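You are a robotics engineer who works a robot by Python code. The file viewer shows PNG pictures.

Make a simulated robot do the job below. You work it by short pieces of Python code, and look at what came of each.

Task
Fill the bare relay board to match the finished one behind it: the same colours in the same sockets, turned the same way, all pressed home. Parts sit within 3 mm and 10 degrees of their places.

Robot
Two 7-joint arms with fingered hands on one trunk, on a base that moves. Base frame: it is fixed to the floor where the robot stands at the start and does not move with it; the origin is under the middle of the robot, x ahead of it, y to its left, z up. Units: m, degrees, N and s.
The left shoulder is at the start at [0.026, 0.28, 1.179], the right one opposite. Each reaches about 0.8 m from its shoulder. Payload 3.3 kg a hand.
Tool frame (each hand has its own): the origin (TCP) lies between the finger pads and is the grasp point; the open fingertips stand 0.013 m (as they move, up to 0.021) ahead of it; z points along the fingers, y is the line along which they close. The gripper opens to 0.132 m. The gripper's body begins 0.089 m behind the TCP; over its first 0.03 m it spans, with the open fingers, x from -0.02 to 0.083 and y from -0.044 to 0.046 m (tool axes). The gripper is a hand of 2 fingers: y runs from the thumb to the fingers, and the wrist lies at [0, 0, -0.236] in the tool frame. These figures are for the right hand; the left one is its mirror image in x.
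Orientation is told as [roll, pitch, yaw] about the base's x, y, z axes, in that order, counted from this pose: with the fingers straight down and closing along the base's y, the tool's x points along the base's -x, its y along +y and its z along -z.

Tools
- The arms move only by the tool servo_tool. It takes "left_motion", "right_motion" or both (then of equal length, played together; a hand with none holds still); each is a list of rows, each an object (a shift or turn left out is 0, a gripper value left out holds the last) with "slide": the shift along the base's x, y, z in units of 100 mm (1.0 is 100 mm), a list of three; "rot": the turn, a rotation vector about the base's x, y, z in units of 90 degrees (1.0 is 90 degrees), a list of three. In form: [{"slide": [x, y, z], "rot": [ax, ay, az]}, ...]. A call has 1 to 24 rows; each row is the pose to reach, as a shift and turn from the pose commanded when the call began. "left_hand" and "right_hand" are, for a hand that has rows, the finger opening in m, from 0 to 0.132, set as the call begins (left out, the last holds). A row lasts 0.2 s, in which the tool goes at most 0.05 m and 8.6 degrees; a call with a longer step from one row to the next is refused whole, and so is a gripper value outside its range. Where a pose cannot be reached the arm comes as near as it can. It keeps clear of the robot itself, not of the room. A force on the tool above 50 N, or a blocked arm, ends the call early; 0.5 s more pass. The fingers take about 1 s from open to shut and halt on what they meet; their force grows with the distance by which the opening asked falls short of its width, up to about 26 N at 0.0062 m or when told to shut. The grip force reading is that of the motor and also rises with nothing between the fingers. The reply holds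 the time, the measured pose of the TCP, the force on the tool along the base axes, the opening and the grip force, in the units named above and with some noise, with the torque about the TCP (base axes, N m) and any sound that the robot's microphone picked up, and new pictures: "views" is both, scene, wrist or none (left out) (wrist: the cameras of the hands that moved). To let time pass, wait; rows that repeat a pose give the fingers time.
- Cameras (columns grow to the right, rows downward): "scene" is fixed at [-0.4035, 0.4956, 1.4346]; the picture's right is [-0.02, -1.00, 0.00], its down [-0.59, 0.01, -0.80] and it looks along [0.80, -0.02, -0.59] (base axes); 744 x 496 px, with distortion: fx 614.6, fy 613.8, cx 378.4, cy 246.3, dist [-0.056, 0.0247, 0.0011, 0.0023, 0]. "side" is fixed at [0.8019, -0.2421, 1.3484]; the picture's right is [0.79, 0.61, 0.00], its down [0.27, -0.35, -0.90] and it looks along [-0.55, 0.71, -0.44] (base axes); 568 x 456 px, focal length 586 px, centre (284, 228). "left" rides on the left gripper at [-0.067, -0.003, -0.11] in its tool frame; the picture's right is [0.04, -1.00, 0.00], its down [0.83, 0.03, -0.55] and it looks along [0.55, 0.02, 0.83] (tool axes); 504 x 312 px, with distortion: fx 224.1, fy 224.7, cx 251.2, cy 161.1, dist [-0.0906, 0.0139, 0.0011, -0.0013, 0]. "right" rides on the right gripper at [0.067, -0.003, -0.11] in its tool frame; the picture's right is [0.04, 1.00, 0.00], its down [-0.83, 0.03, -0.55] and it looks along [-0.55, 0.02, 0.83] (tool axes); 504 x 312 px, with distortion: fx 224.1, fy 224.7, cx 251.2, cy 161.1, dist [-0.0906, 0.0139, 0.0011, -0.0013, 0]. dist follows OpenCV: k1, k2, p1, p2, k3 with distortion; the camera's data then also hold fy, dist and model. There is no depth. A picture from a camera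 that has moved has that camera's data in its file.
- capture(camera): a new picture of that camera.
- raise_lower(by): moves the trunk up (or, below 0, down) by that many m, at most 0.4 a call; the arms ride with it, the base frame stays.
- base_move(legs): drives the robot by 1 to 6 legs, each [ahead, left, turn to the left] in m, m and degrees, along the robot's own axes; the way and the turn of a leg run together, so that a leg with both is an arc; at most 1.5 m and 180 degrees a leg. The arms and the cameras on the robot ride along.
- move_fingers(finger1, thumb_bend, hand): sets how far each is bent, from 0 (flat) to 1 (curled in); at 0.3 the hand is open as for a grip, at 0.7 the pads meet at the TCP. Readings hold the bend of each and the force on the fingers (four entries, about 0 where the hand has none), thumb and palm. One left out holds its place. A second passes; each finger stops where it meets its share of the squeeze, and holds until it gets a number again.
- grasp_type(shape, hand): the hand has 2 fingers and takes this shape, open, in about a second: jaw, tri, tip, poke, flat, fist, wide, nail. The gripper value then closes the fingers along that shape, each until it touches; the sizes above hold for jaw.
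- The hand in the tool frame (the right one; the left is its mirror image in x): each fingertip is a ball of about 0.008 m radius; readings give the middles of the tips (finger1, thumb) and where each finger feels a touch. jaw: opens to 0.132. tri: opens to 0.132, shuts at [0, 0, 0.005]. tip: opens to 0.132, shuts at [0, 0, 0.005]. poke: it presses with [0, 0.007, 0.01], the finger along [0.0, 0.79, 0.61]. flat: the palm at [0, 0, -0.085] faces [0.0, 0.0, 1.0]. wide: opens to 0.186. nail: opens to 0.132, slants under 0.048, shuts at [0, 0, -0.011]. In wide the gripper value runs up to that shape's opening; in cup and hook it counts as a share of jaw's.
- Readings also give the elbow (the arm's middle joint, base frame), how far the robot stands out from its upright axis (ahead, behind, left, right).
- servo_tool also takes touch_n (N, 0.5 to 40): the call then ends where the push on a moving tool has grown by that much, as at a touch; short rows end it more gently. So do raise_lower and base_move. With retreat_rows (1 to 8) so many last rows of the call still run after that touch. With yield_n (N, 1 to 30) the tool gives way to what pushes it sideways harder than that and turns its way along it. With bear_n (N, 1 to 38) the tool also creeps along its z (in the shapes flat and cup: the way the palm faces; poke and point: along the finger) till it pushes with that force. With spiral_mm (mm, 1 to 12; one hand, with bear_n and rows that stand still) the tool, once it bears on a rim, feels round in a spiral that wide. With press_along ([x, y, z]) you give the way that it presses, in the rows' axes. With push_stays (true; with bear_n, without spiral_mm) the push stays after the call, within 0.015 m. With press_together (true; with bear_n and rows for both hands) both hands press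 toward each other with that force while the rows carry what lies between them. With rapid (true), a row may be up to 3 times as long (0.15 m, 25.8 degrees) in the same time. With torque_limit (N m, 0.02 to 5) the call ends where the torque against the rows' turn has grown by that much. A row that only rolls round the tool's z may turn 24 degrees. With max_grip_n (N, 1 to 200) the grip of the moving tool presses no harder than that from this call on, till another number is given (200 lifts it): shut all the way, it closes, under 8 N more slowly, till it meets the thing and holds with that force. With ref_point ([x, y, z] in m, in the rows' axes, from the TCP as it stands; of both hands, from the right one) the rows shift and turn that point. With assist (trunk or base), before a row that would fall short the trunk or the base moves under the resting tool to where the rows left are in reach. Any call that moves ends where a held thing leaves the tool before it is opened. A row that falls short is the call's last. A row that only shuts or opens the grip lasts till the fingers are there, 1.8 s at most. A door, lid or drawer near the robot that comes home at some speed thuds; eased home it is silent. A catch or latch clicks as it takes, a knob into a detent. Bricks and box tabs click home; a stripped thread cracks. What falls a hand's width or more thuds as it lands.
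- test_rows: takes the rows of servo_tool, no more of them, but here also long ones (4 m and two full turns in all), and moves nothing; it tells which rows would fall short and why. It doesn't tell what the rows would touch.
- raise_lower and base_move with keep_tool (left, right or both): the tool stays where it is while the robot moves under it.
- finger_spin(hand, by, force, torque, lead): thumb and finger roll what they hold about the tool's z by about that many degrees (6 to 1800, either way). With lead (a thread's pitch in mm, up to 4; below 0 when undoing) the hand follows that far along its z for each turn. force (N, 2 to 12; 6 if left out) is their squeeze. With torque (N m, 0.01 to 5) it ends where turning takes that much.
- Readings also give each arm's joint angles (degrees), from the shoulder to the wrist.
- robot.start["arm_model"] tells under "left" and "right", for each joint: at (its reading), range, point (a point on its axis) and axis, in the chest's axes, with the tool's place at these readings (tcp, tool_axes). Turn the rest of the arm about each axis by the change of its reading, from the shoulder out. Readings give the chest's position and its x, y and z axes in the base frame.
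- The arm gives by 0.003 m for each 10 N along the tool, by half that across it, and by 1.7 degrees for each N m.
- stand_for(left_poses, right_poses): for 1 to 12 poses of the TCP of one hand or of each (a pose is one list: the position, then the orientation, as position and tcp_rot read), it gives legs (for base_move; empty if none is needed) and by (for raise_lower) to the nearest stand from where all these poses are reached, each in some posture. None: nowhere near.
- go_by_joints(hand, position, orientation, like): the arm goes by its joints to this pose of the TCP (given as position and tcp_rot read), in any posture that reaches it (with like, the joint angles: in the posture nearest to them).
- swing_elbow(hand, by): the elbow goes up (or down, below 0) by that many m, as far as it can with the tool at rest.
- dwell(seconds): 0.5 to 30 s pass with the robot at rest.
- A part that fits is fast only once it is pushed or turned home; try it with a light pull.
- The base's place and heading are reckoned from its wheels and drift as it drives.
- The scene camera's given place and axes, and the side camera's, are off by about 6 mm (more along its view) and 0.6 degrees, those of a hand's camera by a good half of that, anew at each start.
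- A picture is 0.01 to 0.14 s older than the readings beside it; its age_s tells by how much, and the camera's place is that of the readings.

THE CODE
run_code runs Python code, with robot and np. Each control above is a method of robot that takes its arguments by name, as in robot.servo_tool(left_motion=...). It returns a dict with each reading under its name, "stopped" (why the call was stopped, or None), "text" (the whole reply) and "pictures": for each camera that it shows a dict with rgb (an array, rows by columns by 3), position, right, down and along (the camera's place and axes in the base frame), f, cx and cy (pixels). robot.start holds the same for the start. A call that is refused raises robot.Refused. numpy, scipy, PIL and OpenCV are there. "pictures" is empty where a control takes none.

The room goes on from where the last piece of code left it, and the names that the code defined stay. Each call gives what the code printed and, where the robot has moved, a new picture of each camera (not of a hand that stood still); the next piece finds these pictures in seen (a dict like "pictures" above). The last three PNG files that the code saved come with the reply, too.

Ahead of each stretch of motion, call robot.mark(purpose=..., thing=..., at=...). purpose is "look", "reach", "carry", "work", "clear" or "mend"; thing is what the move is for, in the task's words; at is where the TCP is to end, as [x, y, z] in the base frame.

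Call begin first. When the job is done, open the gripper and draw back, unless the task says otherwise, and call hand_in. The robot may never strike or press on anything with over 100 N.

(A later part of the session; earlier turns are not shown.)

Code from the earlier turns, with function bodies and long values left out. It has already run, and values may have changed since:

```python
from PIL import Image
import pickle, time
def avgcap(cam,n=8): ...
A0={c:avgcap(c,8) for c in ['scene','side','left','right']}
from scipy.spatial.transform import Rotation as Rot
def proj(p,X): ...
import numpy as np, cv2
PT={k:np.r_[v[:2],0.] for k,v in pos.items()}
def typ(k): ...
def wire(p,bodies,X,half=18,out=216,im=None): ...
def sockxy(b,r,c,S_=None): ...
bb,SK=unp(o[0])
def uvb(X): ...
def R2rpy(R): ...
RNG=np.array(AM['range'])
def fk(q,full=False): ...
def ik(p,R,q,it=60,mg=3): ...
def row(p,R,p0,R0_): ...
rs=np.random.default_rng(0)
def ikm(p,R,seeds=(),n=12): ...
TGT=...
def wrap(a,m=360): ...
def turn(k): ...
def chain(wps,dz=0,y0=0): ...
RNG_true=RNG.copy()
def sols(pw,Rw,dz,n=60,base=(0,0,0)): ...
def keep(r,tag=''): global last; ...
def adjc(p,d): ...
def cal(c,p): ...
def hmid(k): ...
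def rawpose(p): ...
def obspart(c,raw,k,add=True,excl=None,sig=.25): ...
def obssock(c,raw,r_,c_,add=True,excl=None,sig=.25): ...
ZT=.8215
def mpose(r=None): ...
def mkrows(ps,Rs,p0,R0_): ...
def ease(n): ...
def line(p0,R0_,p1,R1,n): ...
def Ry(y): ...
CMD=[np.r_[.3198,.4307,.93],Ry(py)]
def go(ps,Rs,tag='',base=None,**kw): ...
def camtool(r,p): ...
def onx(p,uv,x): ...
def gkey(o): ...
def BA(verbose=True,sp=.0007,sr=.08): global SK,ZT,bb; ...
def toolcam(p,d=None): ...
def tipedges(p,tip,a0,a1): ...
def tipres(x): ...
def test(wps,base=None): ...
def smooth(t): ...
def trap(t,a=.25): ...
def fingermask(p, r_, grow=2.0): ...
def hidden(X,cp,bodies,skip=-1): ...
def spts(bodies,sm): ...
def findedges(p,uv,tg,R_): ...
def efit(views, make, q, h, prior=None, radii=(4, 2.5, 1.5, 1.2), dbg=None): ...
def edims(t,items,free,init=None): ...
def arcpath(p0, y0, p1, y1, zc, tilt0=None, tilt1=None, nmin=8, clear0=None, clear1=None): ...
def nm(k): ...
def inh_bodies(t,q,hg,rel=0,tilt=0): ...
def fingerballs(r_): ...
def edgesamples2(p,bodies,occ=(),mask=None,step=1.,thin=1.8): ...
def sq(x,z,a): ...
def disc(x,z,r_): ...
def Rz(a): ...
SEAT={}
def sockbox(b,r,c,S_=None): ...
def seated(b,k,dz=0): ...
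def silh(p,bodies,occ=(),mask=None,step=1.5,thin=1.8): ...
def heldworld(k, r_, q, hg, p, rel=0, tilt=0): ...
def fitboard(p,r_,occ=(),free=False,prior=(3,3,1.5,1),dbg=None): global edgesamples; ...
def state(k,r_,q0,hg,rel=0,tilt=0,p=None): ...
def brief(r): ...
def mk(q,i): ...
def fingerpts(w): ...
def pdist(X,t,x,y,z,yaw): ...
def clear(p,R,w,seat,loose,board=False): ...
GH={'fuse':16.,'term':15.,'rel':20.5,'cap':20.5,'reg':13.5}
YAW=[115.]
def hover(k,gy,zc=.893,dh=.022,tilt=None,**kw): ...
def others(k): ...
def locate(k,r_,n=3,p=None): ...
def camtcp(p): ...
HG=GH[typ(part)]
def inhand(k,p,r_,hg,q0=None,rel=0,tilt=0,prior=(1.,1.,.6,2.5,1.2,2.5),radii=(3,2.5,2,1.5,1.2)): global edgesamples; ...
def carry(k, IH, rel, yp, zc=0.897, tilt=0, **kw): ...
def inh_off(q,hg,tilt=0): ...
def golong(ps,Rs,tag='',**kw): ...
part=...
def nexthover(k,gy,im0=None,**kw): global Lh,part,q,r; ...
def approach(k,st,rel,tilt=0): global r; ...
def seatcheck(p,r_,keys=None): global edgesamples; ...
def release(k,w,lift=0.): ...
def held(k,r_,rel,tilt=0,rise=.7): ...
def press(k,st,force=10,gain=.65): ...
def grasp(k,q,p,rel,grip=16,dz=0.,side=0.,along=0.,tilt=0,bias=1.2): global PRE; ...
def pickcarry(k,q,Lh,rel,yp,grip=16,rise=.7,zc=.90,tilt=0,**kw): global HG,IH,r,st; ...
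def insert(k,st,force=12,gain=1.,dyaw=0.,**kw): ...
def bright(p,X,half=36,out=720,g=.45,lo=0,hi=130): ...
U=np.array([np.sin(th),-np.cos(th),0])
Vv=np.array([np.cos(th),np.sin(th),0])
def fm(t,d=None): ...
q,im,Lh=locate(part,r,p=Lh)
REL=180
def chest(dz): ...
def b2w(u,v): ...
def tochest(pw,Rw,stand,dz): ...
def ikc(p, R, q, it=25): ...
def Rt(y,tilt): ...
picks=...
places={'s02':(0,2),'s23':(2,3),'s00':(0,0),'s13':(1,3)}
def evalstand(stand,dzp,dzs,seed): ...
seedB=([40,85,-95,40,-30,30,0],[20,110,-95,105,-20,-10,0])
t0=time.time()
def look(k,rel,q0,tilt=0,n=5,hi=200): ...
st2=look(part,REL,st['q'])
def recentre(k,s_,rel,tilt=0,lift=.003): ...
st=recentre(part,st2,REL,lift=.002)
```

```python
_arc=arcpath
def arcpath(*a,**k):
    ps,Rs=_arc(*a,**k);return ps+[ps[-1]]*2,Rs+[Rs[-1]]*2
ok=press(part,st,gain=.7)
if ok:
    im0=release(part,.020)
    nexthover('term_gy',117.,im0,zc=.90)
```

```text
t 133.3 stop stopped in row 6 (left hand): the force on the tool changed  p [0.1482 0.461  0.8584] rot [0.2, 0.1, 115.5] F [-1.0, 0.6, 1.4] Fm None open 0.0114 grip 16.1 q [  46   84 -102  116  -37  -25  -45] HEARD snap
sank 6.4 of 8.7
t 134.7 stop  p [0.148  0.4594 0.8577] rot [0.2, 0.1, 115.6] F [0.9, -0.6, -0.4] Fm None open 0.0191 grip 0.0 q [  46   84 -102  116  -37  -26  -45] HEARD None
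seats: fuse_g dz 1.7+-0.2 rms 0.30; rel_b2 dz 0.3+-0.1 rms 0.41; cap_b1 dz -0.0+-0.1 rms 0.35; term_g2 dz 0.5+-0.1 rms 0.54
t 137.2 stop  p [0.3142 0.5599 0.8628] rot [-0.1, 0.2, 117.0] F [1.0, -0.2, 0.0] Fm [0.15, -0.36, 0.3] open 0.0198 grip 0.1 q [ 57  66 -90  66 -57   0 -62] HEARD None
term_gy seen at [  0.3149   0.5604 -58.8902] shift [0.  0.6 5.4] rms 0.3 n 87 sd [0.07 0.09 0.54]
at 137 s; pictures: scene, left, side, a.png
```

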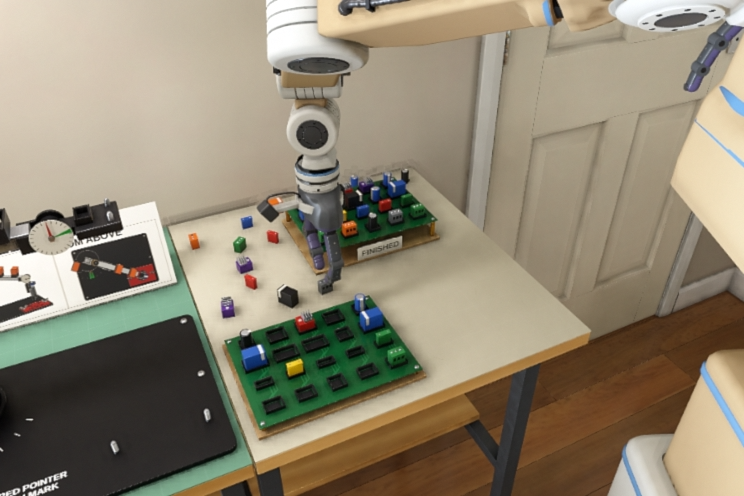

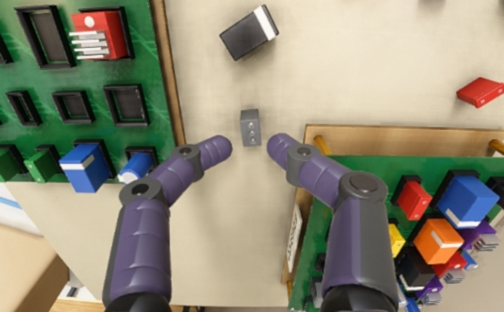

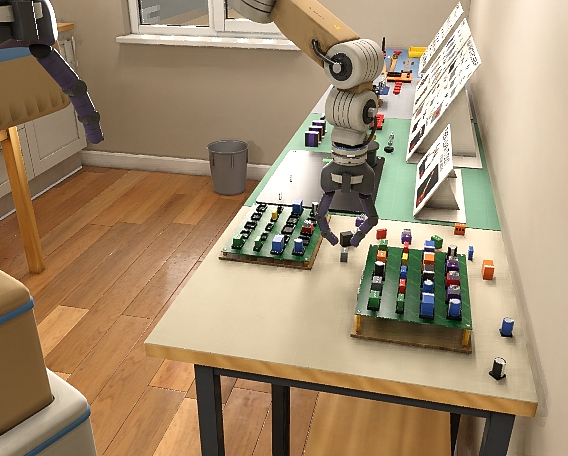

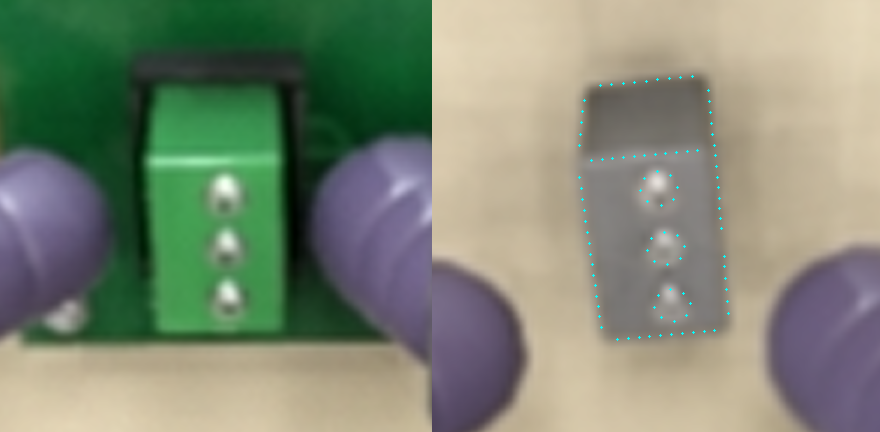

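```python
c_=clear(np.r_[q[:2],ZT+.0203],Ry(121),20,list(SEAT),[k_ for k_ in PT if k_ not in SEAT and k_!=part],True);print(c_);assert c_[0]>3
REL=180;pickcarry(part,q,Lh,REL,114.6,bias=.6)
```

```text
(6.2, 'finished board')
shift [  0.1   1.1 -22. ] yaw 121.1 seen-CMD [-0.5 -0.   0.6]
t 138.4 stop  p [0.3145 0.5622 0.8419] rot [0.2, 0.2, 121.1] F [-0.2, -0.3, -0.6] Fm None open 0.0198 grip 0.0 q [ 54  62 -90  60 -54   1 -60] HEARD None
offset before closing [-0.8  0.2  0.1  0.   0.  -0.2]
t 139.5 stop  p [0.3146 0.5622 0.8419] rot [0.1, 0.2, 121.1] F [-0.6, 0.1, 0.1] Fm [-0.05, -0.13, 0.02] open 0.0087 grip 16.1 q [ 54  62 -90  60 -54   1 -60] HEARD None
[[-0.0003, 0.0104, 0.0046], [0.0002, -0.0124, 0.0038]] [[0.0, 0.0052, 0.0053], [-0.0003, -0.0065, 0.0039]]
before [-0.8  0.2  0.1  0.   0.  -0.1] 0.28 136
held   [-0.8  0.3  1.  -1.   0.3 -1.1] 0.3 111
t 142.0 stop  p [0.1318 0.5007 0.8689] rot [0.2, 0.2, 115.8] F [0.3, 0.1, 0.8] Fm [0.14, -0.27, -0.32] open 0.0086 grip 16.1 q [ 38  90 -97 113 -34 -19 -52] HEARD None
in hand [-0.5  0.1  1.1 -2.4 -0.2  0.5] 0.32 116 | board [-1.37  0.4  -0.75 -0.4 ] 0.31 609 | err u,v,z mm [-0.44  1.8  13.19] yaw 2.0 lean u,v [ 0.1 -2.1]
at 142 s; pictures: scene, left, side, a.png
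```

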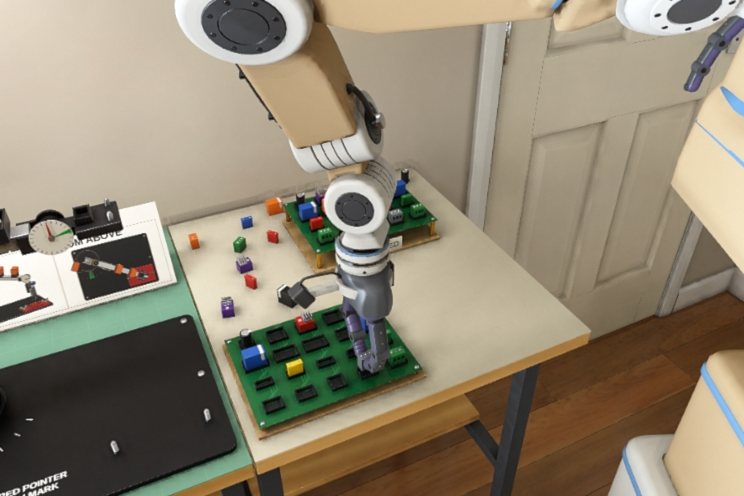

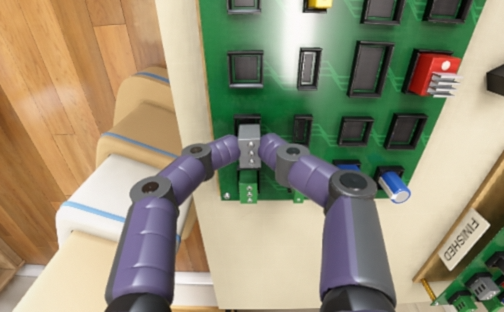

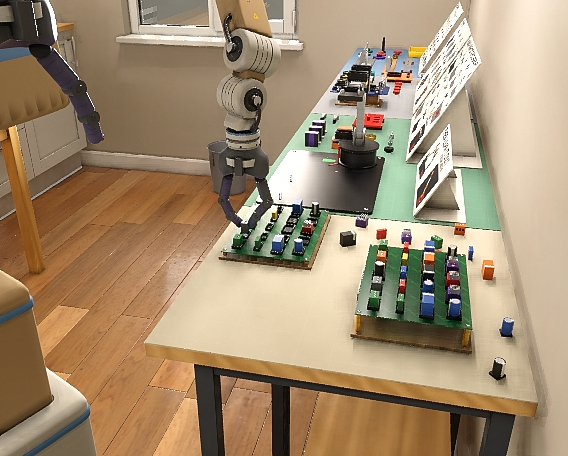

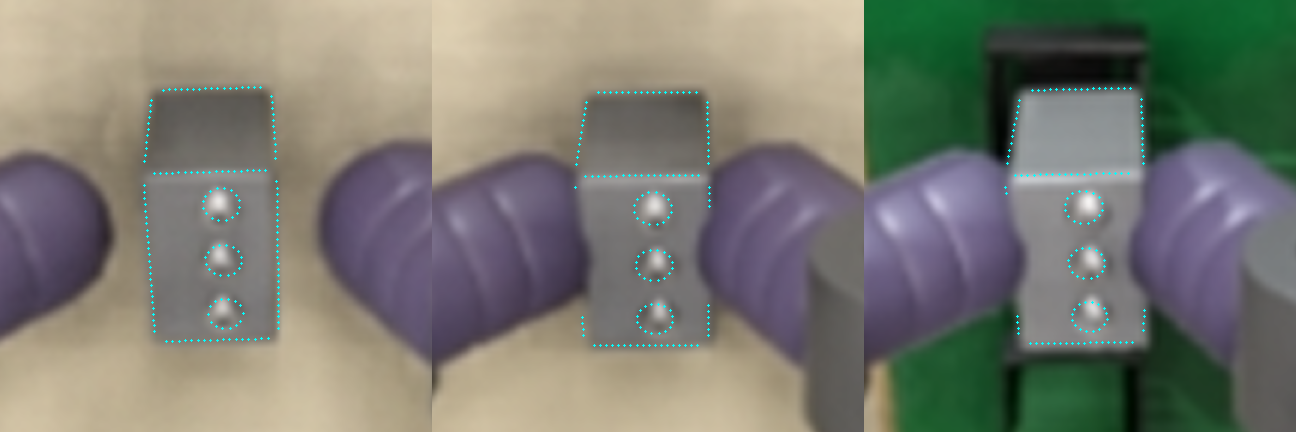

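```python
def approach(k,st,rel,tilt=0):
    robot.mark(purpose='carry',thing=nm(k),at=list(CMD[0]-st['err']))
    e=st['err'];p0=CMD[0].copy();d=np.r_[-e[:2]*.9,0];dz=max(e[2]-.0088,0);R1=Rz(-st['yaw']*.7)@CMD[1];YAW[0]-=st['yaw']*.7
    r=go([p0+d*.8-[0,0,dz*.6]]+[p0+d-[0,0,dz]]*3,[R1]*4,'approach',views='wrist');assert not r['stopped']
    return look(k,rel,st['q'],tilt,n=3)
def seat(k,rel,force=10,tilt=0):
    global st
    if np.abs(uvb(st['err'][:2]+bb[:2])).max()>.0009: st=approach(k,st,rel,tilt)
    if np.abs(uvb(st['err'][:2]+bb[:2])).max()>.0016: print('still off');return False
    return press(k,st,force=force,gain=.8)
ok=seat(part,REL)
```

```text
t 142.9 stop  p [0.1309 0.4991 0.8626] rot [0.1, -0.2, 114.3] F [-0.1, -0.5, 0.4] Fm [-0.14, -0.5, -0.38] open 0.0086 grip 16.1 q [ 38  90 -97 113 -33 -20 -53] HEARD None
in hand [-0.4  0.1  1.2 -3.1 -0.3  1.6] 0.29 116 | board [-0.81  0.23 -1.28 -0.3 ] 0.31 567 | err u,v,z mm [-0.48  0.25  9.09] yaw 1.6 lean u,v [ 0.5 -3. ]
t 144.8 stop stopped in row 7 (left hand): the force on the tool changed  p [0.1303 0.4986 0.8568] rot [1.8, 0.3, 113.3] F [0.6, 2.0, 3.7] Fm None open 0.0095 grip 15.7 q [ 38  88 -97 110 -34 -18 -54] HEARD snap
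sank 7.0 of 9.1
at 145 s; pictures: scene, left, side, a.png
```

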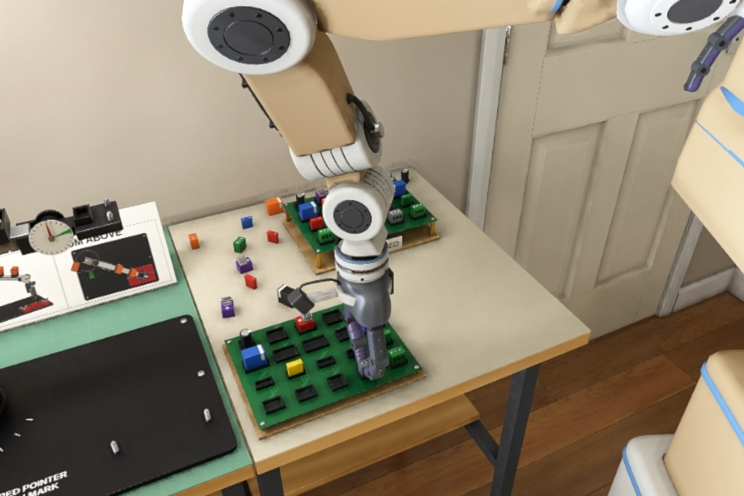

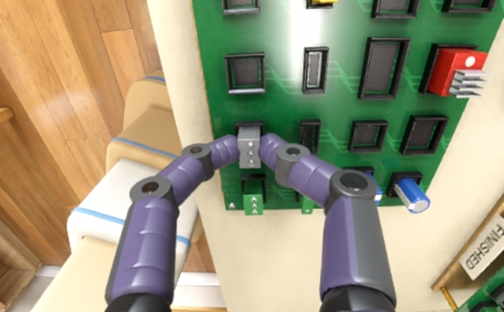

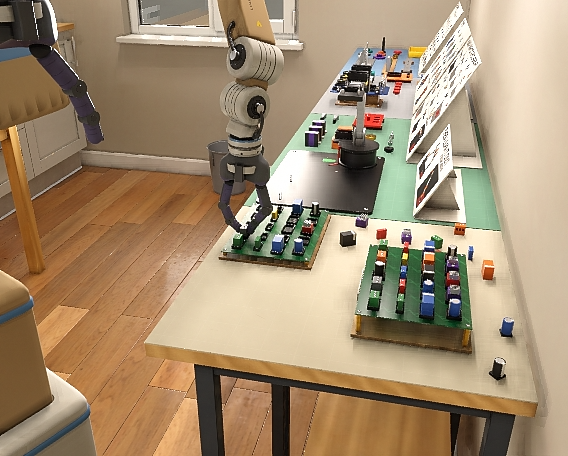

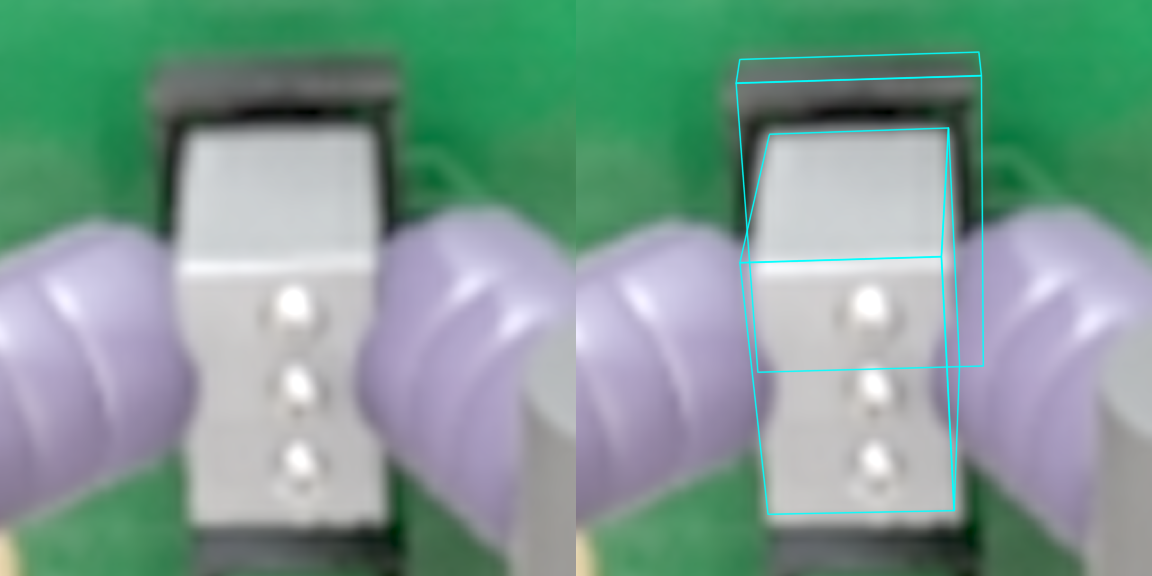

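```python
print(last['chest position'],last['chest axes'],last['robot x, y, heading'],last['stands out'])
def Rt(y,tilt,roll=0): return Rot.from_rotvec(Rz(y)@[np.radians(roll),np.radians(tilt),0]).as_matrix()@Ry(y)
picks={'rel_or':(294.6,0),'fuse_bl':(114.6,0),'term_or':(204,15),'cap_b2':(204,12),'cap_k2':(204,10),'term_g1':(335,0)}
places={'s02':(0,2),'s23':(2,3),'s00':(0,0),'s13':(1,3),'s12':(1,2)}
res_=[]
t0=time.time()
for cu in(.24,.28,.32,.36):
  for cv_ in(-.335,-.35):
    for h in(48,55,62,70):
      for dz in(.12,.18):
        o=evalstand((cu,cv_,h),dz,dz,seedB);mp=min(v[0] for k_,v in o.items() if k_ in picks);ms=min(v[0] for k_,v in o.items() if k_ not in picks)
        res_.append((min(mp,ms),cu,cv_,h,dz,{k_:int(v[0]) for k_,v in o.items()}))
res_.sort(key=lambda a:-a[0])
for a in res_[:12]: print(round(a[0]),*a[1:])
print(time.time()-t0)
```

```text
[0.0037, 0.0031, 1.3606] [[1.0, 0.0, -0.0046], [0.0, 1.0, -0.0027], [0.0046, 0.0027, 1.0]] [-0.0012, -0.0013, -0.1] [0.341, 0.28, 0.633, 0.34]
12 0.32 -0.335 62 0.18 {'rel_or': 11, 'fuse_bl': 28, 'term_or': 13, 'cap_b2': 44, 'cap_k2': 35, 'term_g1': 50, 's0286': 25, 's029': 17, 's2386': 23, 's239': 15, 's0086': 20, 's009': 14, 's1386': 21, 's139': 13, 's1286': 28, 's129': 20}
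10 0.28 -0.335 70 0.18 {'rel_or': 36, 'fuse_bl': 35, 'term_or': 22, 'cap_b2': 51, 'cap_k2': 36, 'term_g1': 45, 's0286': 19, 's029': 11, 's2386': 22, 's239': 14, 's0086': 16, 's009': 9, 's1386': 20, 's139': 12, 's1286': 25, 's129': 16}
8 0.28 -0.35 62 0.18 {'rel_or': 8, 'fuse_bl': 26, 'term_or': 37, 'cap_b2': 38, 'cap_k2': 17, 'term_g1': 54, 's0286': 20, 's029': 12, 's2386': 19, 's239': 11, 's0086': 25, 's009': 17, 's1386': 16, 's139': 8, 's1286': 22, 's129': 14}
8 0.32 -0.335 55 0.18 {'rel_or': 8, 'fuse_bl': 13, 'term_or': 37, 'cap_b2': 36, 'cap_k2': 20, 'term_g1': 52, 's0286': 22, 's029': 13, 's2386': 20, 's239': 12, 's0086': 29, 's009': 22, 's1386': 17, 's139': 9, 's1286': 23, 's129': 15}
8 0.32 -0.335 70 0.18 {'rel_or': 25, 'fuse_bl': 9, 'term_or': 7, 'cap_b2': 56, 'cap_k2': 41, 'term_g1': 36, 's0286': 17, 's029': 10, 's2386': 28, 's239': 21, 's0086': 14, 's009': 8, 's1386': 25, 's139': 16, 's1286': 22, 's129': 14}
8 0.28 -0.335 62 0.18 {'rel_or': 15, 'fuse_bl': 38, 'term_or': 45, 'cap_b2': 39, 'cap_k2': 32, 'term_g1': 50, 's0286': 20, 's029': 12, 's2386': 18, 's239': 10, 's0086': 23, 's009': 15, 's1386': 16, 's139': 7, 's1286': 21, 's129': 13}
7 0.24 -0.35 70 0.18 {'rel_or': 18, 'fuse_bl': 40, 'term_or': 40, 'cap_b2': 43, 'cap_k2': 34, 'term_g1': 46, 's0286': 20, 's029': 12, 's2386': 18, 's239': 10, 's0086': 19, 's009': 11, 's1386': 16, 's139': 7, 's1286': 21, 's129': 13}
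7 0.24 -0.335 70 0.18 {'rel_or': 40, 'fuse_bl': 48, 'term_or': 41, 'cap_b2': 45, 'cap_k2': 34, 'term_g1': 45, 's0286': 20, 's029': 11, 's2386': 17, 's239': 8, 's0086': 17, 's009': 10, 's1386': 15, 's139': 6, 's1286': 21, 's129': 12}
5 0.28 -0.335 55 0.18 {'rel_or': 8, 'fuse_bl': 25, 'term_or': 51, 'cap_b2': 30, 'cap_k2': 12, 'term_g1': 56, 's0286': 16, 's029': 8, 's2386': 16, 's239': 8, 's0086': 29, 's009': 22, 's1386': 13, 's139': 5, 's1286': 17, 's129': 9}
4 0.24 -0.35 62 0.18 {'rel_or': 11, 'fuse_bl': 33, 'term_or': 52, 'cap_b2': 29, 'cap_k2': 11, 'term_g1': 55, 's0286': 15, 's029': 6, 's2386': 15, 's239': 7, 's0086': 28, 's009': 20, 's1386': 13, 's139': 4, 's1286': 17, 's129': 8}
4 0.28 -0.35 70 0.18 {'rel_or': 12, 'fuse_bl': 16, 'term_or': 3, 'cap_b2': 50, 'cap_k2': 36, 'term_g1': 46, 's0286': 21, 's029': 13, 's2386': 23, 's239': 15, 's0086': 17, 's009': 10, 's1386': 21, 's139': 12, 's1286': 27, 's129': 19}
3 0.24 -0.335 62 0.18 {'rel_or': 22, 'fuse_bl': 44, 'term_or': 50, 'cap_b2': 36, 'cap_k2': 13, 'term_g1': 53, 's0286': 15, 's029': 6, 's2386': 14, 's239': 6, 's0086': 25, 's009': 17, 's1386': 12, 's139': 3, 's1286': 16, 's129': 7}
11.473550081253052
at 145 s; pictures: none, as the robot has not moved
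```

```python
def pose6(p,R): return [*map(float,p),*map(float,R2rpy(R))]
poses=[pose6([*PT[k_][:2],ZT+.023],Rt(*v)) for k_,v in picks.items()]+[pose6([*sockxy(bb,*rc),.88],Ry(114.6)) for rc in places.values()]
print(robot.stand_for(left_poses=poses)['text'])
def floorview(p,z,s=700):
    vv,uu=np.mgrid[0:630,0:770];u=(uu+.5)/s-.3;v=.2-(vv+.5)/s
    X=np.r_[bb[:2],z]+u[...,None]*U+v[...,None]*Vv
    ok=((X-p['position'])@p['along'])>.45*np.linalg.norm(X-p['position'],axis=2)
    m=(proj(p,X.reshape(-1,3))-.5).reshape(*uu.shape,2).astype(np.float32);m[~ok]=-9
    im=cv2.remap(p['rgb'],m[...,0],m[...,1],cv2.INTER_LINEAR)
    for a in np.arange(-.3,.81,.1): cv2.line(im,(int((a+.3)*s),0),(int((a+.3)*s),630),(0,255,255),1);cv2.putText(im,f'{a:.1f}',(int((a+.3)*s)+2,12),0,.4,(255,255,255))
    for a in np.arange(-.7,.21,.1): cv2.line(im,(0,int((.2-a)*s)),(770,int((.2-a)*s)),(0,255,255),1);cv2.putText(im,f'{a:.1f}',(2,int((.2-a)*s)-2),0,.4,(255,255,255))
    return im
Rn_=avgcap('right',2);Ln_=avgcap('left',2)
Image.fromarray(np.vstack([np.hstack([floorview(cal('right',A0['right']),.25),floorview(cal('right',Rn_),.25)]),np.hstack([floorview(cal('left',Ln_),.25),floorview(cal('left',A0['left']),.25)])])).save('a.png')
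```

```text
legs: [[0.525, 0.0, 0.0], [0.0, 0.0, 30.0]]
by: -0.3
at 145 s; pictures: scene, side, a.png
```

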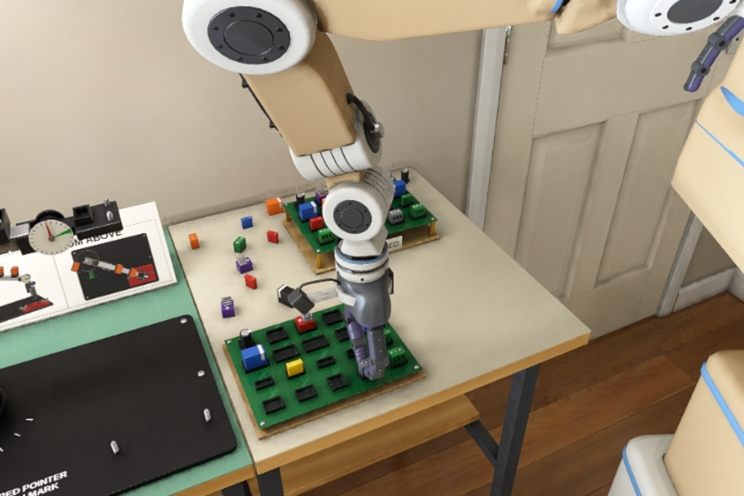

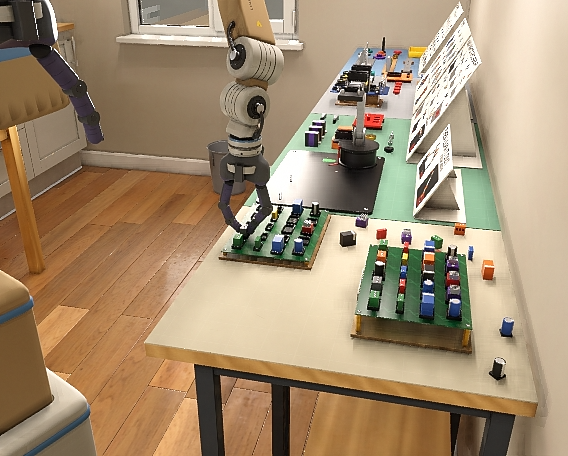

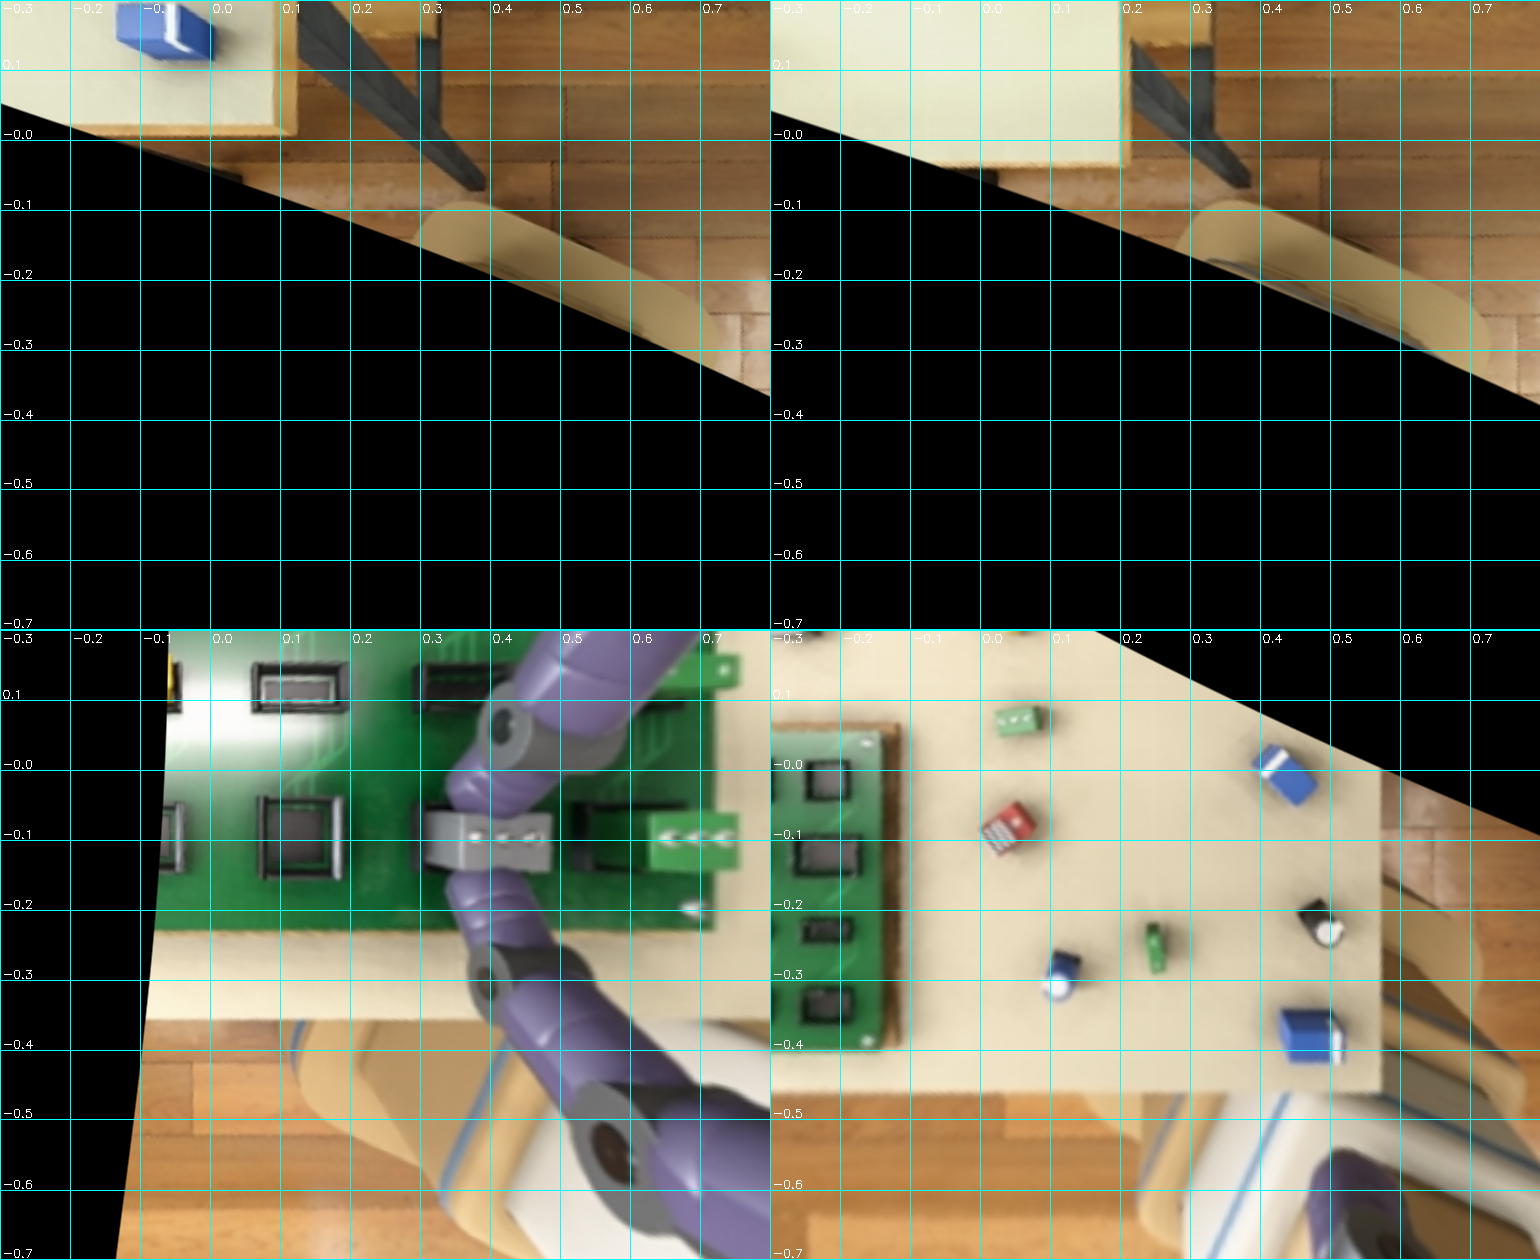

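```python
LEGS=np.array([[.328,-.041],[.354,-.041],[-.083,-.041],[-.109,-.041],[-.14,-.041],[-.17,-.041]])
def legclear(cu,cv_,h):
    a=np.radians(h);f=np.array([np.sin(a),np.cos(a)]);l=np.array([-np.cos(a),np.sin(a)]);d=LEGS-[cu,cv_]
    x=d@f;y=np.abs(d@l);x=np.where(x>0,x,-x-.03)
    return (np.hypot(np.maximum(x-.16,0),np.maximum(y-.16,0))-.09).min()
res_=[];t0=time.time()
for cu in(.16,.2,.24,.28,.32,.36):
  for h in(50,57,64,71,78):
    cv_=-.328
    while legclear(cu,cv_,h)<.022: cv_-=.004
    for dz in(.12,.18,.24):
        o=evalstand((cu,cv_,h),dz,dz,seedB);mp=min(v[0] for k_,v in o.items() if k_ in picks);ms=min(v[0] for k_,v in o.items() if k_ not in picks)
        res_.append((min(mp,ms),cu,round(cv_,3),h,dz,{k_:int(v[0]) for k_,v in o.items()}))
res_.sort(key=lambda a:-a[0])
for a in res_[:14]: print(round(a[0]),*a[1:])
print(time.time()-t0,legclear(.4375,-.3835,24.6))
```

```text
9 0.16 -0.336 78 0.24 {'rel_or': 14, 'fuse_bl': 34, 'term_or': 41, 'cap_b2': 33, 'cap_k2': 8, 'term_g1': 48, 's0286': 29, 's029': 19, 's2386': 26, 's239': 17, 's0086': 26, 's009': 18, 's1386': 25, 's139': 15, 's1286': 29, 's129': 20}
8 0.24 -0.356 71 0.18 {'rel_or': 13, 'fuse_bl': 35, 'term_or': 35, 'cap_b2': 44, 'cap_k2': 33, 'term_g1': 46, 's0286': 21, 's029': 12, 's2386': 19, 's239': 10, 's0086': 18, 's009': 11, 's1386': 16, 's139': 8, 's1286': 22, 's129': 14}
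7 0.24 -0.344 78 0.18 {'rel_or': 34, 'fuse_bl': 25, 'term_or': 15, 'cap_b2': 56, 'cap_k2': 41, 'term_g1': 37, 's0286': 16, 's029': 8, 's2386': 22, 's239': 14, 's0086': 13, 's009': 7, 's1386': 20, 's139': 12, 's1286': 20, 's129': 12}
6 0.2 -0.344 78 0.18 {'rel_or': 44, 'fuse_bl': 44, 'term_or': 33, 'cap_b2': 52, 'cap_k2': 36, 'term_g1': 45, 's0286': 17, 's029': 9, 's2386': 17, 's239': 8, 's0086': 14, 's009': 7, 's1386': 15, 's139': 6, 's1286': 21, 's129': 12}
4 0.2 -0.356 71 0.18 {'rel_or': 20, 'fuse_bl': 44, 'term_or': 47, 'cap_b2': 39, 'cap_k2': 13, 'term_g1': 47, 's0286': 15, 's029': 6, 's2386': 15, 's239': 6, 's0086': 21, 's009': 13, 's1386': 12, 's139': 3, 's1286': 17, 's129': 8}
2 0.16 -0.336 78 0.18 {'rel_or': 51, 'fuse_bl': 51, 'term_or': 41, 'cap_b2': 45, 'cap_k2': 34, 'term_g1': 47, 's0286': 15, 's029': 5, 's2386': 13, 's239': 4, 's0086': 15, 's009': 7, 's1386': 11, 's139': 1, 's1286': 15, 's129': 6}
0 0.16 -0.336 71 0.18 {'rel_or': 41, 'fuse_bl': 55, 'term_or': 48, 'cap_b2': 36, 'cap_k2': 12, 'term_g1': 47, 's0286': 11, 's029': 1, 's2386': 11, 's239': 2, 's0086': 20, 's009': 11, 's1386': 9, 's139': 0, 's1286': 12, 's129': 2}
-1 0.28 -0.356 71 0.18 {'rel_or': 9, 'fuse_bl': 10, 'term_or': -1, 'cap_b2': 51, 'cap_k2': 37, 'term_g1': 44, 's0286': 21, 's029': 13, 's2386': 24, 's239': 16, 's0086': 17, 's009': 10, 's1386': 22, 's139': 14, 's1286': 27, 's129': 19}
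-2 0.28 -0.376 57 0.12 {'rel_or': 3, 'fuse_bl': 8, 'term_or': 50, 'cap_b2': 22, 'cap_k2': 9, 'term_g1': 47, 's0286': 7, 's029': 0, 's2386': 9, 's239': 3, 's0086': 21, 's009': 15, 's1386': 5, 's139': -1, 's1286': 10, 's129': 3}
-2 0.2 -0.356 64 0.18 {'rel_or': 11, 'fuse_bl': 36, 'term_or': 52, 'cap_b2': 13, 'cap_k2': -2, 'term_g1': 55, 's0286': 12, 's029': 3, 's2386': 14, 's239': 5, 's0086': 23, 's009': 14, 's1386': 11, 's139': 2, 's1286': 14, 's129': 5}
-3 0.24 -0.368 64 0.18 {'rel_or': -3, 'fuse_bl': 18, 'term_or': 43, 'cap_b2': 13, 'cap_k2': 1, 'term_g1': 55, 's0286': 17, 's029': 8, 's2386': 17, 's239': 9, 's0086': 28, 's009': 20, 's1386': 14, 's139': 6, 's1286': 18, 's129': 10}
-4 0.36 -0.364 57 0.12 {'rel_or': -4, 'fuse_bl': -2, 'term_or': 5, 'cap_b2': 33, 'cap_k2': 28, 'term_g1': 47, 's0286': 20, 's029': 14, 's2386': 18, 's239': 12, 's0086': 17, 's009': -3, 's1386': 14, 's139': 8, 's1286': 22, 's129': 16}
-5 0.32 -0.376 57 0.12 {'rel_or': -5, 'fuse_bl': 8, 'term_or': 32, 'cap_b2': 31, 'cap_k2': 16, 'term_g1': 48, 's0286': 13, 's029': 6, 's2386': 13, 's239': 7, 's0086': 23, 's009': 16, 's1386': 9, 's139': 3, 's1286': 16, 's129': 9}
-6 0.2 -0.344 78 0.24 {'rel_or': -6, 'fuse_bl': 9, 'term_or': 7, 'cap_b2': 36, 'cap_k2': 11, 'term_g1': 44, 's0286': 31, 's029': 22, 's2386': 30, 's239': 21, 's0086': 25, 's009': 18, 's1386': 29, 's139': 20, 's1286': 34, 's129': 25}
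22.81299376487732 0.04049935460438717
at 145 s; pictures: none, as the robot has not moved
```

```python
def emu(pw,Rw,stand,ddz=0):
    cu,cv_,h=stand;c=b2w(cu,cv_);Rb=Rz(np.degrees(bb[3])-h)
    return Rb.T@(np.array(pw)-[c[0],c[1],ddz]),Rb.T@Rw
def emutest(wps,stand,ddz=0):
    p0,R0_=CMD;ps=[p0+[0,0,.07]];Rs=[R0_];yp=YAW[0]-(stand[2]-24.64);pp=None;tag=['up'];tp=0
    for name,p,y,tl in wps:
        n=int(abs(y-yp)//120)+1
        for j in range(1,n+1):
            a,b=emu(p,Rt(yp+(y-yp)*j/n,tp+(tl-tp)*j/n),stand,ddz);a0=ps[-j];ps.append(a0+(a-a0)*j/n);Rs.append(b);tag.append(name)
        yp=y;tp=tl
    t=robot.test_rows(left_motion=mkrows(ps,Rs,p0,R0_))['text'].split('\n')[0]
    return t if 'every' in t else (list(enumerate(tag,1)),t[:260])
PLAN={'reg_p2':(190,114.6,0),'reg_p1':(117,114.6,0),'fuse_r1':(66,114.6,0),'fuse_r2':(59,114.6,0),'fuse_bl':(114.6,114.6,0),'rel_k':(236,114.6,0),'rel_or':(-63,114.6,0),'term_g1':(-25,114.6,0),'term_or':(204,114.6,10),'cap_b2':(166,249,10),'cap_k2':(200,250,10)}
def wp(k):
    y0,y1,tl=PLAN[k];s=sockxy(bb,*TGT[k][:2]);g=ZT+(GH[typ(k)]+5.3)*1e-3
    return [('over',[*PT[k][:2],.90],y0,tl),('pick',[*PT[k][:2],g],y0,tl),('lift',[*PT[k][:2],.90],y0,tl),('oversock',[*s,.90],y1,tl),('seat',[*s,g+.014],y1,tl)]
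ST2=(.22,-.35,74)
print(min(legclear(.4375+(ST2[0]-.4375)*s,-.3835+(ST2[1]+.3835)*s,74) for s in np.linspace(0,1,30)),min(legclear(.4375,-.3835,h) for h in np.linspace(24,74,30)))
for k_ in PLAN: print(k_,emutest(wp(k_),ST2))
```

```text
0.02110915609364218 0.03627295911127415
reg_p2 every row is in reach
reg_p1 every row is in reach
fuse_r1 every row is in reach
fuse_r2 every row is in reach
fuse_bl every row is in reach
rel_k every row is in reach
rel_or ([(1, 'up'), (2, 'over'), (3, 'over'), (4, 'pick'), (5, 'lift'), (6, 'oversock'), (7, 'oversock'), (8, 'seat')], 'left hand would fall short: row 3, 4, 5 (row 3: joint 1, 7 at its end (1 is at the shoulder); short by 0.014 m and 7.0 degrees; another posture of the arm reaches the last pose; with assist the robot looks for a place from which the rows are in reach)')
term_g1 every row is in reach
term_or every row is in reach
cap_b2 ([(1, 'up'), (2, 'over'), (3, 'pick'), (4, 'lift'), (5, 'oversock'), (6, 'seat')], 'left hand would fall short: row 5, 6 (row 5: joint 7 at its end (1 is at the shoulder); short by 0.089 m and 58.0 degrees; another posture of the arm reaches the last pose; with assist the robot looks for a place from which the rows are in reach)')
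cap_k2 ([(1, 'up'), (2, 'over'), (3, 'over'), (4, 'pick'), (5, 'lift'), (6, 'oversock'), (7, 'seat')], 'left hand would fall short: row 6, 7 (row 6: joint 7 at its end (1 is at the shoulder); short by 0.11 m and 62.0 degrees; another posture of the arm reaches the last pose; with assist the robot looks for a place from which the rows are in reach)')
at 145 s; pictures: scene, side
```

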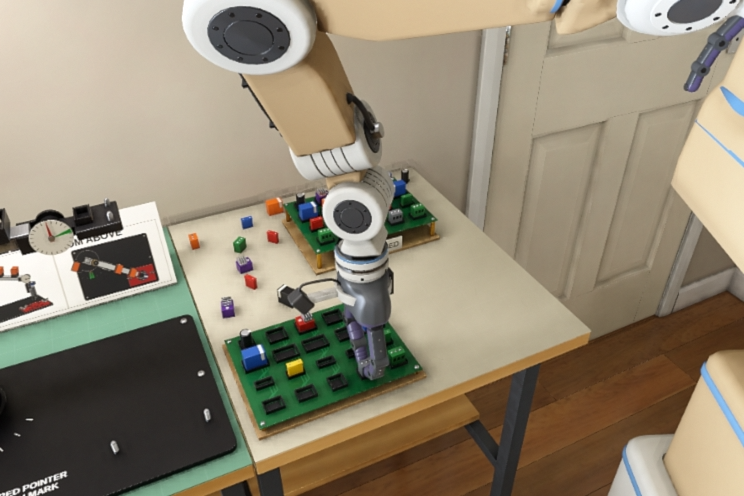

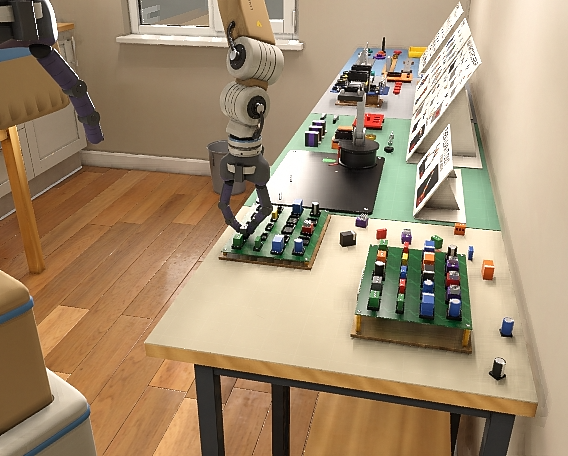

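```python
qn=np.array(last['left_joint angles'])
def scan(pw,Rw,stand,dz,n=80):
    p,R=tochest(pw,Rw,stand,dz);out=[];RNG[6]=[-900,900]
    for _ in range(n):
        q_,e=ik(p,R,np.r_[rs.uniform([-60,40,-145,10,-80,-40],[110,145,0,130,40,40]),0],40,mg=0)
        if e<1e-3:
            q_[6]=wrap(q_[6]);m=np.minimum(q_-RNG_true[:,0],RNG_true[:,1]-q_)[:6].min();out.append((q_,m,fk(q_,True)[2][3]))
    RNG[6]=RNG_true[6];return out
so=scan([*PT['rel_or'][:2],ZT+.026],Ry(297),ST2,.18);so.sort(key=lambda a:a[0][6])
for q_,m,el in so[::3]: print(q_.round(),round(m),el.round(2))
for k_ in PLAN:
    y0,y1,tl=PLAN[k_];a=ikc(*tochest([*PT[k_][:2],ZT+.024],Rt(y0,tl),ST2,.18),seedB[0]);b=ikc(*tochest([*sockxy(bb,*TGT[k_][:2]),.86],Rt(y1,tl),ST2,.18),seedB[1])
    print(k_,'pick',a[0].round(),'yaw0',round((y0-a[0][6])%360),'place',b[0].round(),'yaw0',round((y1-b[0][6])%360))
```

```text
[  26.   78. -126.   41.   12.   38. -179.] 21 [ 0.04  0.56 -0.08]
[  29.   77. -136.   39.   20.   37. -171.] 11 [ 0.04  0.56 -0.08]
[  29.   76. -136.   39.   21.   37. -171.] 11 [ 0.04  0.56 -0.08]
[  18.   71. -145.   24.   43.   35. -147.] 2 [ 0.03  0.55 -0.11]
[  -2.   63. -119.    3.   44.   48. -143.] 1 [-0.    0.53 -0.15]
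[   9.   68. -137.   15.   46.   38. -142.] 10 [ 0.02  0.54 -0.13]
[   5.   67. -132.   11.   46.   40. -141.] 9 [ 0.01  0.54 -0.13]
[ -5.  61.  66.   4. -45. -52.  37.] 2 [ 0.02  0.54 -0.12]
[  7.  69. -59.  18. -46.  37. 122.] 16 [ 0.05  0.54 -0.12]
[  5.  70. -58.  20. -45.  36. 124.] 18 [ 0.04  0.54 -0.12]
[  3.  71. -57.  23. -44.  35. 125.] 21 [ 0.04  0.55 -0.11]
[  3.  71. -57.  23. -44.  35. 125.] 21 [ 0.04  0.55 -0.11]
[  3.  71. -57.  23. -44.  35. 125.] 21 [ 0.04  0.55 -0.11]
[  2.  72. -57.  25. -42.  35. 127.] 23 [ 0.04  0.55 -0.11]
[ -0.  73. -57.  28. -39.  35. 131.] 26 [ 0.03  0.55 -0.1 ]
[ -0.  73. -57.  28. -39.  35. 131.] 26 [ 0.03  0.55 -0.1 ]
[ -0.  73. -57.  29. -39.  35. 131.] 27 [ 0.03  0.55 -0.1 ]
[ -1.  74. -58.  30. -37.  35. 133.] 28 [ 0.03  0.55 -0.1 ]
[ -1.  77. -68.  37. -26.  37. 145.] 35 [ 0.03  0.56 -0.09]
[  2.  78. -76.  39. -20.  37. 151.] 37 [ 0.03  0.56 -0.09]
[ 10.  79. -92.  41. -10.  38. 161.] 39 [ 0.03  0.56 -0.08]
[  15.   79. -101.   42.   -4.   38.  166.] 40 [ 0.03  0.56 -0.08]
[  25.   78. -122.   41.    9.   38.  178.] 25 [ 0.04  0.56 -0.08]
reg_p2 pick [ -28.   81. -107.   87.   44.   -6.   57.] yaw0 133 place [ -15.   87. -100.  123.   30.  -33.  -33.] yaw0 147
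reg_p1 pick [ -16.   88. -101.   78.   28.    8.   -9.] yaw0 126 place [ -27.   80. -106.  111.   48.  -23.  -36.] yaw0 151
fuse_r1 pick [ -1.  90. -96.  74.   8.  16. -63.] yaw0 129 place [ -40.   66. -104.  107.   63.  -27.  -48.] yaw0 163
fuse_r2 pick [ -18.   88. -103.   89.   31.   -1.  -72.] yaw0 131 place [-25.  73. -99. 128.  50. -44. -53.] yaw0 167
fuse_bl pick [ -7.  80. -95.  44.  16.  35.  -6.] yaw0 120 place [ -31.   71. -101.  123.   56.  -37.  -54.] yaw0 168
rel_k pick [ -13.   89. -103.  105.   27.  -14.   98.] yaw0 138 place [ -25.   78. -103.  121.   48.  -33.  -44.] yaw0 158
rel_or pick [  2.  77. -76.  38. -21.  38. 150.] yaw0 147 place [ -31.   75. -105.  114.   54.  -28.  -43.] yaw0 158
term_g1 pick [ -14.   85. -100.   64.   25.   20. -146.] yaw0 121 place [ -44.   60. -101.  108.   67.  -29.  -56.] yaw0 171
term_or pick [-33.  70. -98.  33.  44.  16. 100.] yaw0 104 place [-48.  58. -95. 107.  71. -20. -59.] yaw0 174
cap_b2 pick [ 36.  76. -89.  50. -29.  17.  23.] yaw0 143 place [-17.  75. -99. 130.  40. -58.  89.] yaw0 160
cap_k2 pick [ 51.  62. -88.  43. -48.   3.  54.] yaw0 146 place [-51.  52. -76. 126.  73. -53.  46.] yaw0 204
at 145 s; pictures: none, as the robot has not moved
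```

```python
def mkrows(ps,Rs,p0,R0_):
    out=[];pv=np.zeros(3)
    for p,R in zip(ps,Rs):
        v=Rot.from_matrix(R@R0_.T).as_rotvec();n=np.linalg.norm(v)
        if n>1e-6:
            w=v*(1-2*np.pi/n)
            if np.linalg.norm(w-pv)<np.linalg.norm(v-pv): v=w
        pv=v;out.append({'slide':[float(a) for a in (p-p0)*10],'rot':[float(a) for a in v/(np.pi/2)]})
    return out
def wallclear(p,R,w):
    P_,Rr=fingerpts(w);X=P_@R.T+p;v=((X-np.r_[bb[:2],0])@Vv+Rr).max()
    body=np.array([[x,y,z] for x in(-.085,.022) for y in(-.02,.02) for z in(-.089,-.14)]+[[x,y,z] for x in(-.022,.022) for y in(-.046,.046) for z in(-.089,-.138)])@R.T+p
    wr=np.array([0,0,-.236])@R.T+p
    return round(1e3*(.445-max(v,((body-np.r_[bb[:2],0])@Vv).max(),(wr-np.r_[bb[:2],0])@Vv+.05)),1)
allk=list(TGT)
for k_ in['cap_b2','cap_k2']:
    seat_=[a for a in allk if a!=k_]
    for y0 in range(140,275,15):
        y1=y0+turn(k_)
        print(k_,y0,round(y1),[(tl,clear(np.r_[PT[k_][:2],ZT+.0258],Rt(y0,tl),22,[],[],True)[0],wallclear(np.r_[PT[k_][:2],ZT+.0258],Rt(y0,tl),22),clear(np.r_[sockxy(bb,*TGT[k_][:2]),bb[2]+.0245],Rt(y1,tl),19,seat_,[])) for tl in(0,10)])
for roll in(0,3,6):
  for tl in(0,-10):
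    p_=np.r_[PT['rel_or'][:2],ZT+.0205];R_=Rt(297,tl,roll);p_=p_-R_@[0,0,.0053];print('rel_or',roll,tl,clear(p_,R_,22,[],[],True),wallclear(p_,R_,22))
PLAN['rel_or']=(297,114.6,0)
for k_ in ['rel_or','cap_b2','cap_k2']: print(k_,emutest(wp(k_),ST2))
```

```text
cap_b2 140 223 [(0, 14.5, np.float64(-9.3), (-3.0, 'rel_b2')), (10, 12.8, np.float64(-6.0), (-3.2, 'rel_b2'))]
cap_b2 155 238 [(0, 19.5, np.float64(-5.8), (1.6, 'rel_b2')), (10, 16.8, np.float64(2.3), (1.0, 'rel_b2'))]
cap_b2 170 253 [(0, 26.5, np.float64(-5.8), (6.6, 'reg_p2')), (10, 23.0, np.float64(12.8), (7.0, 'reg_p2'))]
cap_b2 185 268 [(0, 34.9, np.float64(-5.8), (1.6, 'reg_p2')), (10, 30.9, np.float64(22.9), (1.9, 'reg_p2'))]
cap_b2 200 283 [(0, 44.1, np.float64(-5.8), (-0.4, 'reg_p2')), (10, 40.2, np.float64(33.5), (-0.3, 'reg_p2'))]
cap_b2 215 298 [(0, 41.5, np.float64(-5.8), (-0.7, 'reg_p2')), (10, 37.0, np.float64(29.8), (-0.8, 'reg_p2'))]
cap_b2 230 313 [(0, 33.1, np.float64(-5.8), (1.3, 'reg_p2')), (10, 28.6, np.float64(18.9), (0.9, 'reg_p2'))]
cap_b2 245 328 [(0, 25.5, np.float64(-5.8), (5.2, 'reg_p2')), (10, 21.8, np.float64(9.7), (5.1, 'reg_p2'))]
cap_b2 260 343 [(0, 19.7, np.float64(-6.1), (5.1, 'rel_k')), (10, 17.0, np.float64(0.9), (5.2, 'rel_b2'))]
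cap_k2 140 190 [(0, 47.2, np.float64(11.5), (3.2, 'term_gy')), (10, 47.5, np.float64(14.8), (3.2, 'term_gy'))]
cap_k2 155 205 [(0, 50.8, np.float64(15.0), (2.6, 'term_gy')), (10, 51.1, np.float64(23.1), (2.6, 'term_gy'))]
cap_k2 170 220 [(0, 46.0, np.float64(15.0), (3.2, 'term_gy')), (10, 43.9, np.float64(33.6), (3.0, 'term_gy'))]
cap_k2 185 235 [(0, 39.2, np.float64(15.0), (6.3, 'term_gy')), (10, 35.7, np.float64(43.7), (6.0, 'term_gy'))]
cap_k2 200 250 [(0, 31.2, np.float64(15.0), (11.5, 'term_gy')), (10, 27.1, np.float64(54.2), (11.2, 'term_gy'))]
cap_k2 215 265 [(0, 23.2, np.float64(15.0), (6.7, 'fuse_bl')), (10, 19.3, np.float64(50.6), (7.0, 'fuse_bl'))]
cap_k2 230 280 [(0, 16.9, np.float64(15.0), (4.3, 'fuse_bl')), (10, 14.6, np.float64(39.7), (4.4, 'fuse_bl'))]
cap_k2 245 295 [(0, 14.8, np.float64(15.0), (3.7, 'fuse_bl')), (10, 15.4, np.float64(30.5), (3.6, 'fuse_bl'))]
cap_k2 260 310 [(0, 18.1, np.float64(14.6), (4.4, 'fuse_bl')), (10, 20.9, np.float64(21.6), (4.2, 'fuse_bl'))]
rel_or 0 0 (2.6, 'finished board') 3.8
rel_or 0 -10 (4.2, 'finished board') 4.2
rel_or 3 0 (0.5, 'finished board') 6.5
rel_or 3 -10 (2.6, 'finished board') 6.8
rel_or 6 0 (-1.6, 'finished board') 9.2
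rel_or 6 -10 (0.9, 'finished board') 9.6
rel_or every row is in reach
cap_b2 every row is in reach
cap_k2 every row is in reach
at 145 s; pictures: scene, side
```

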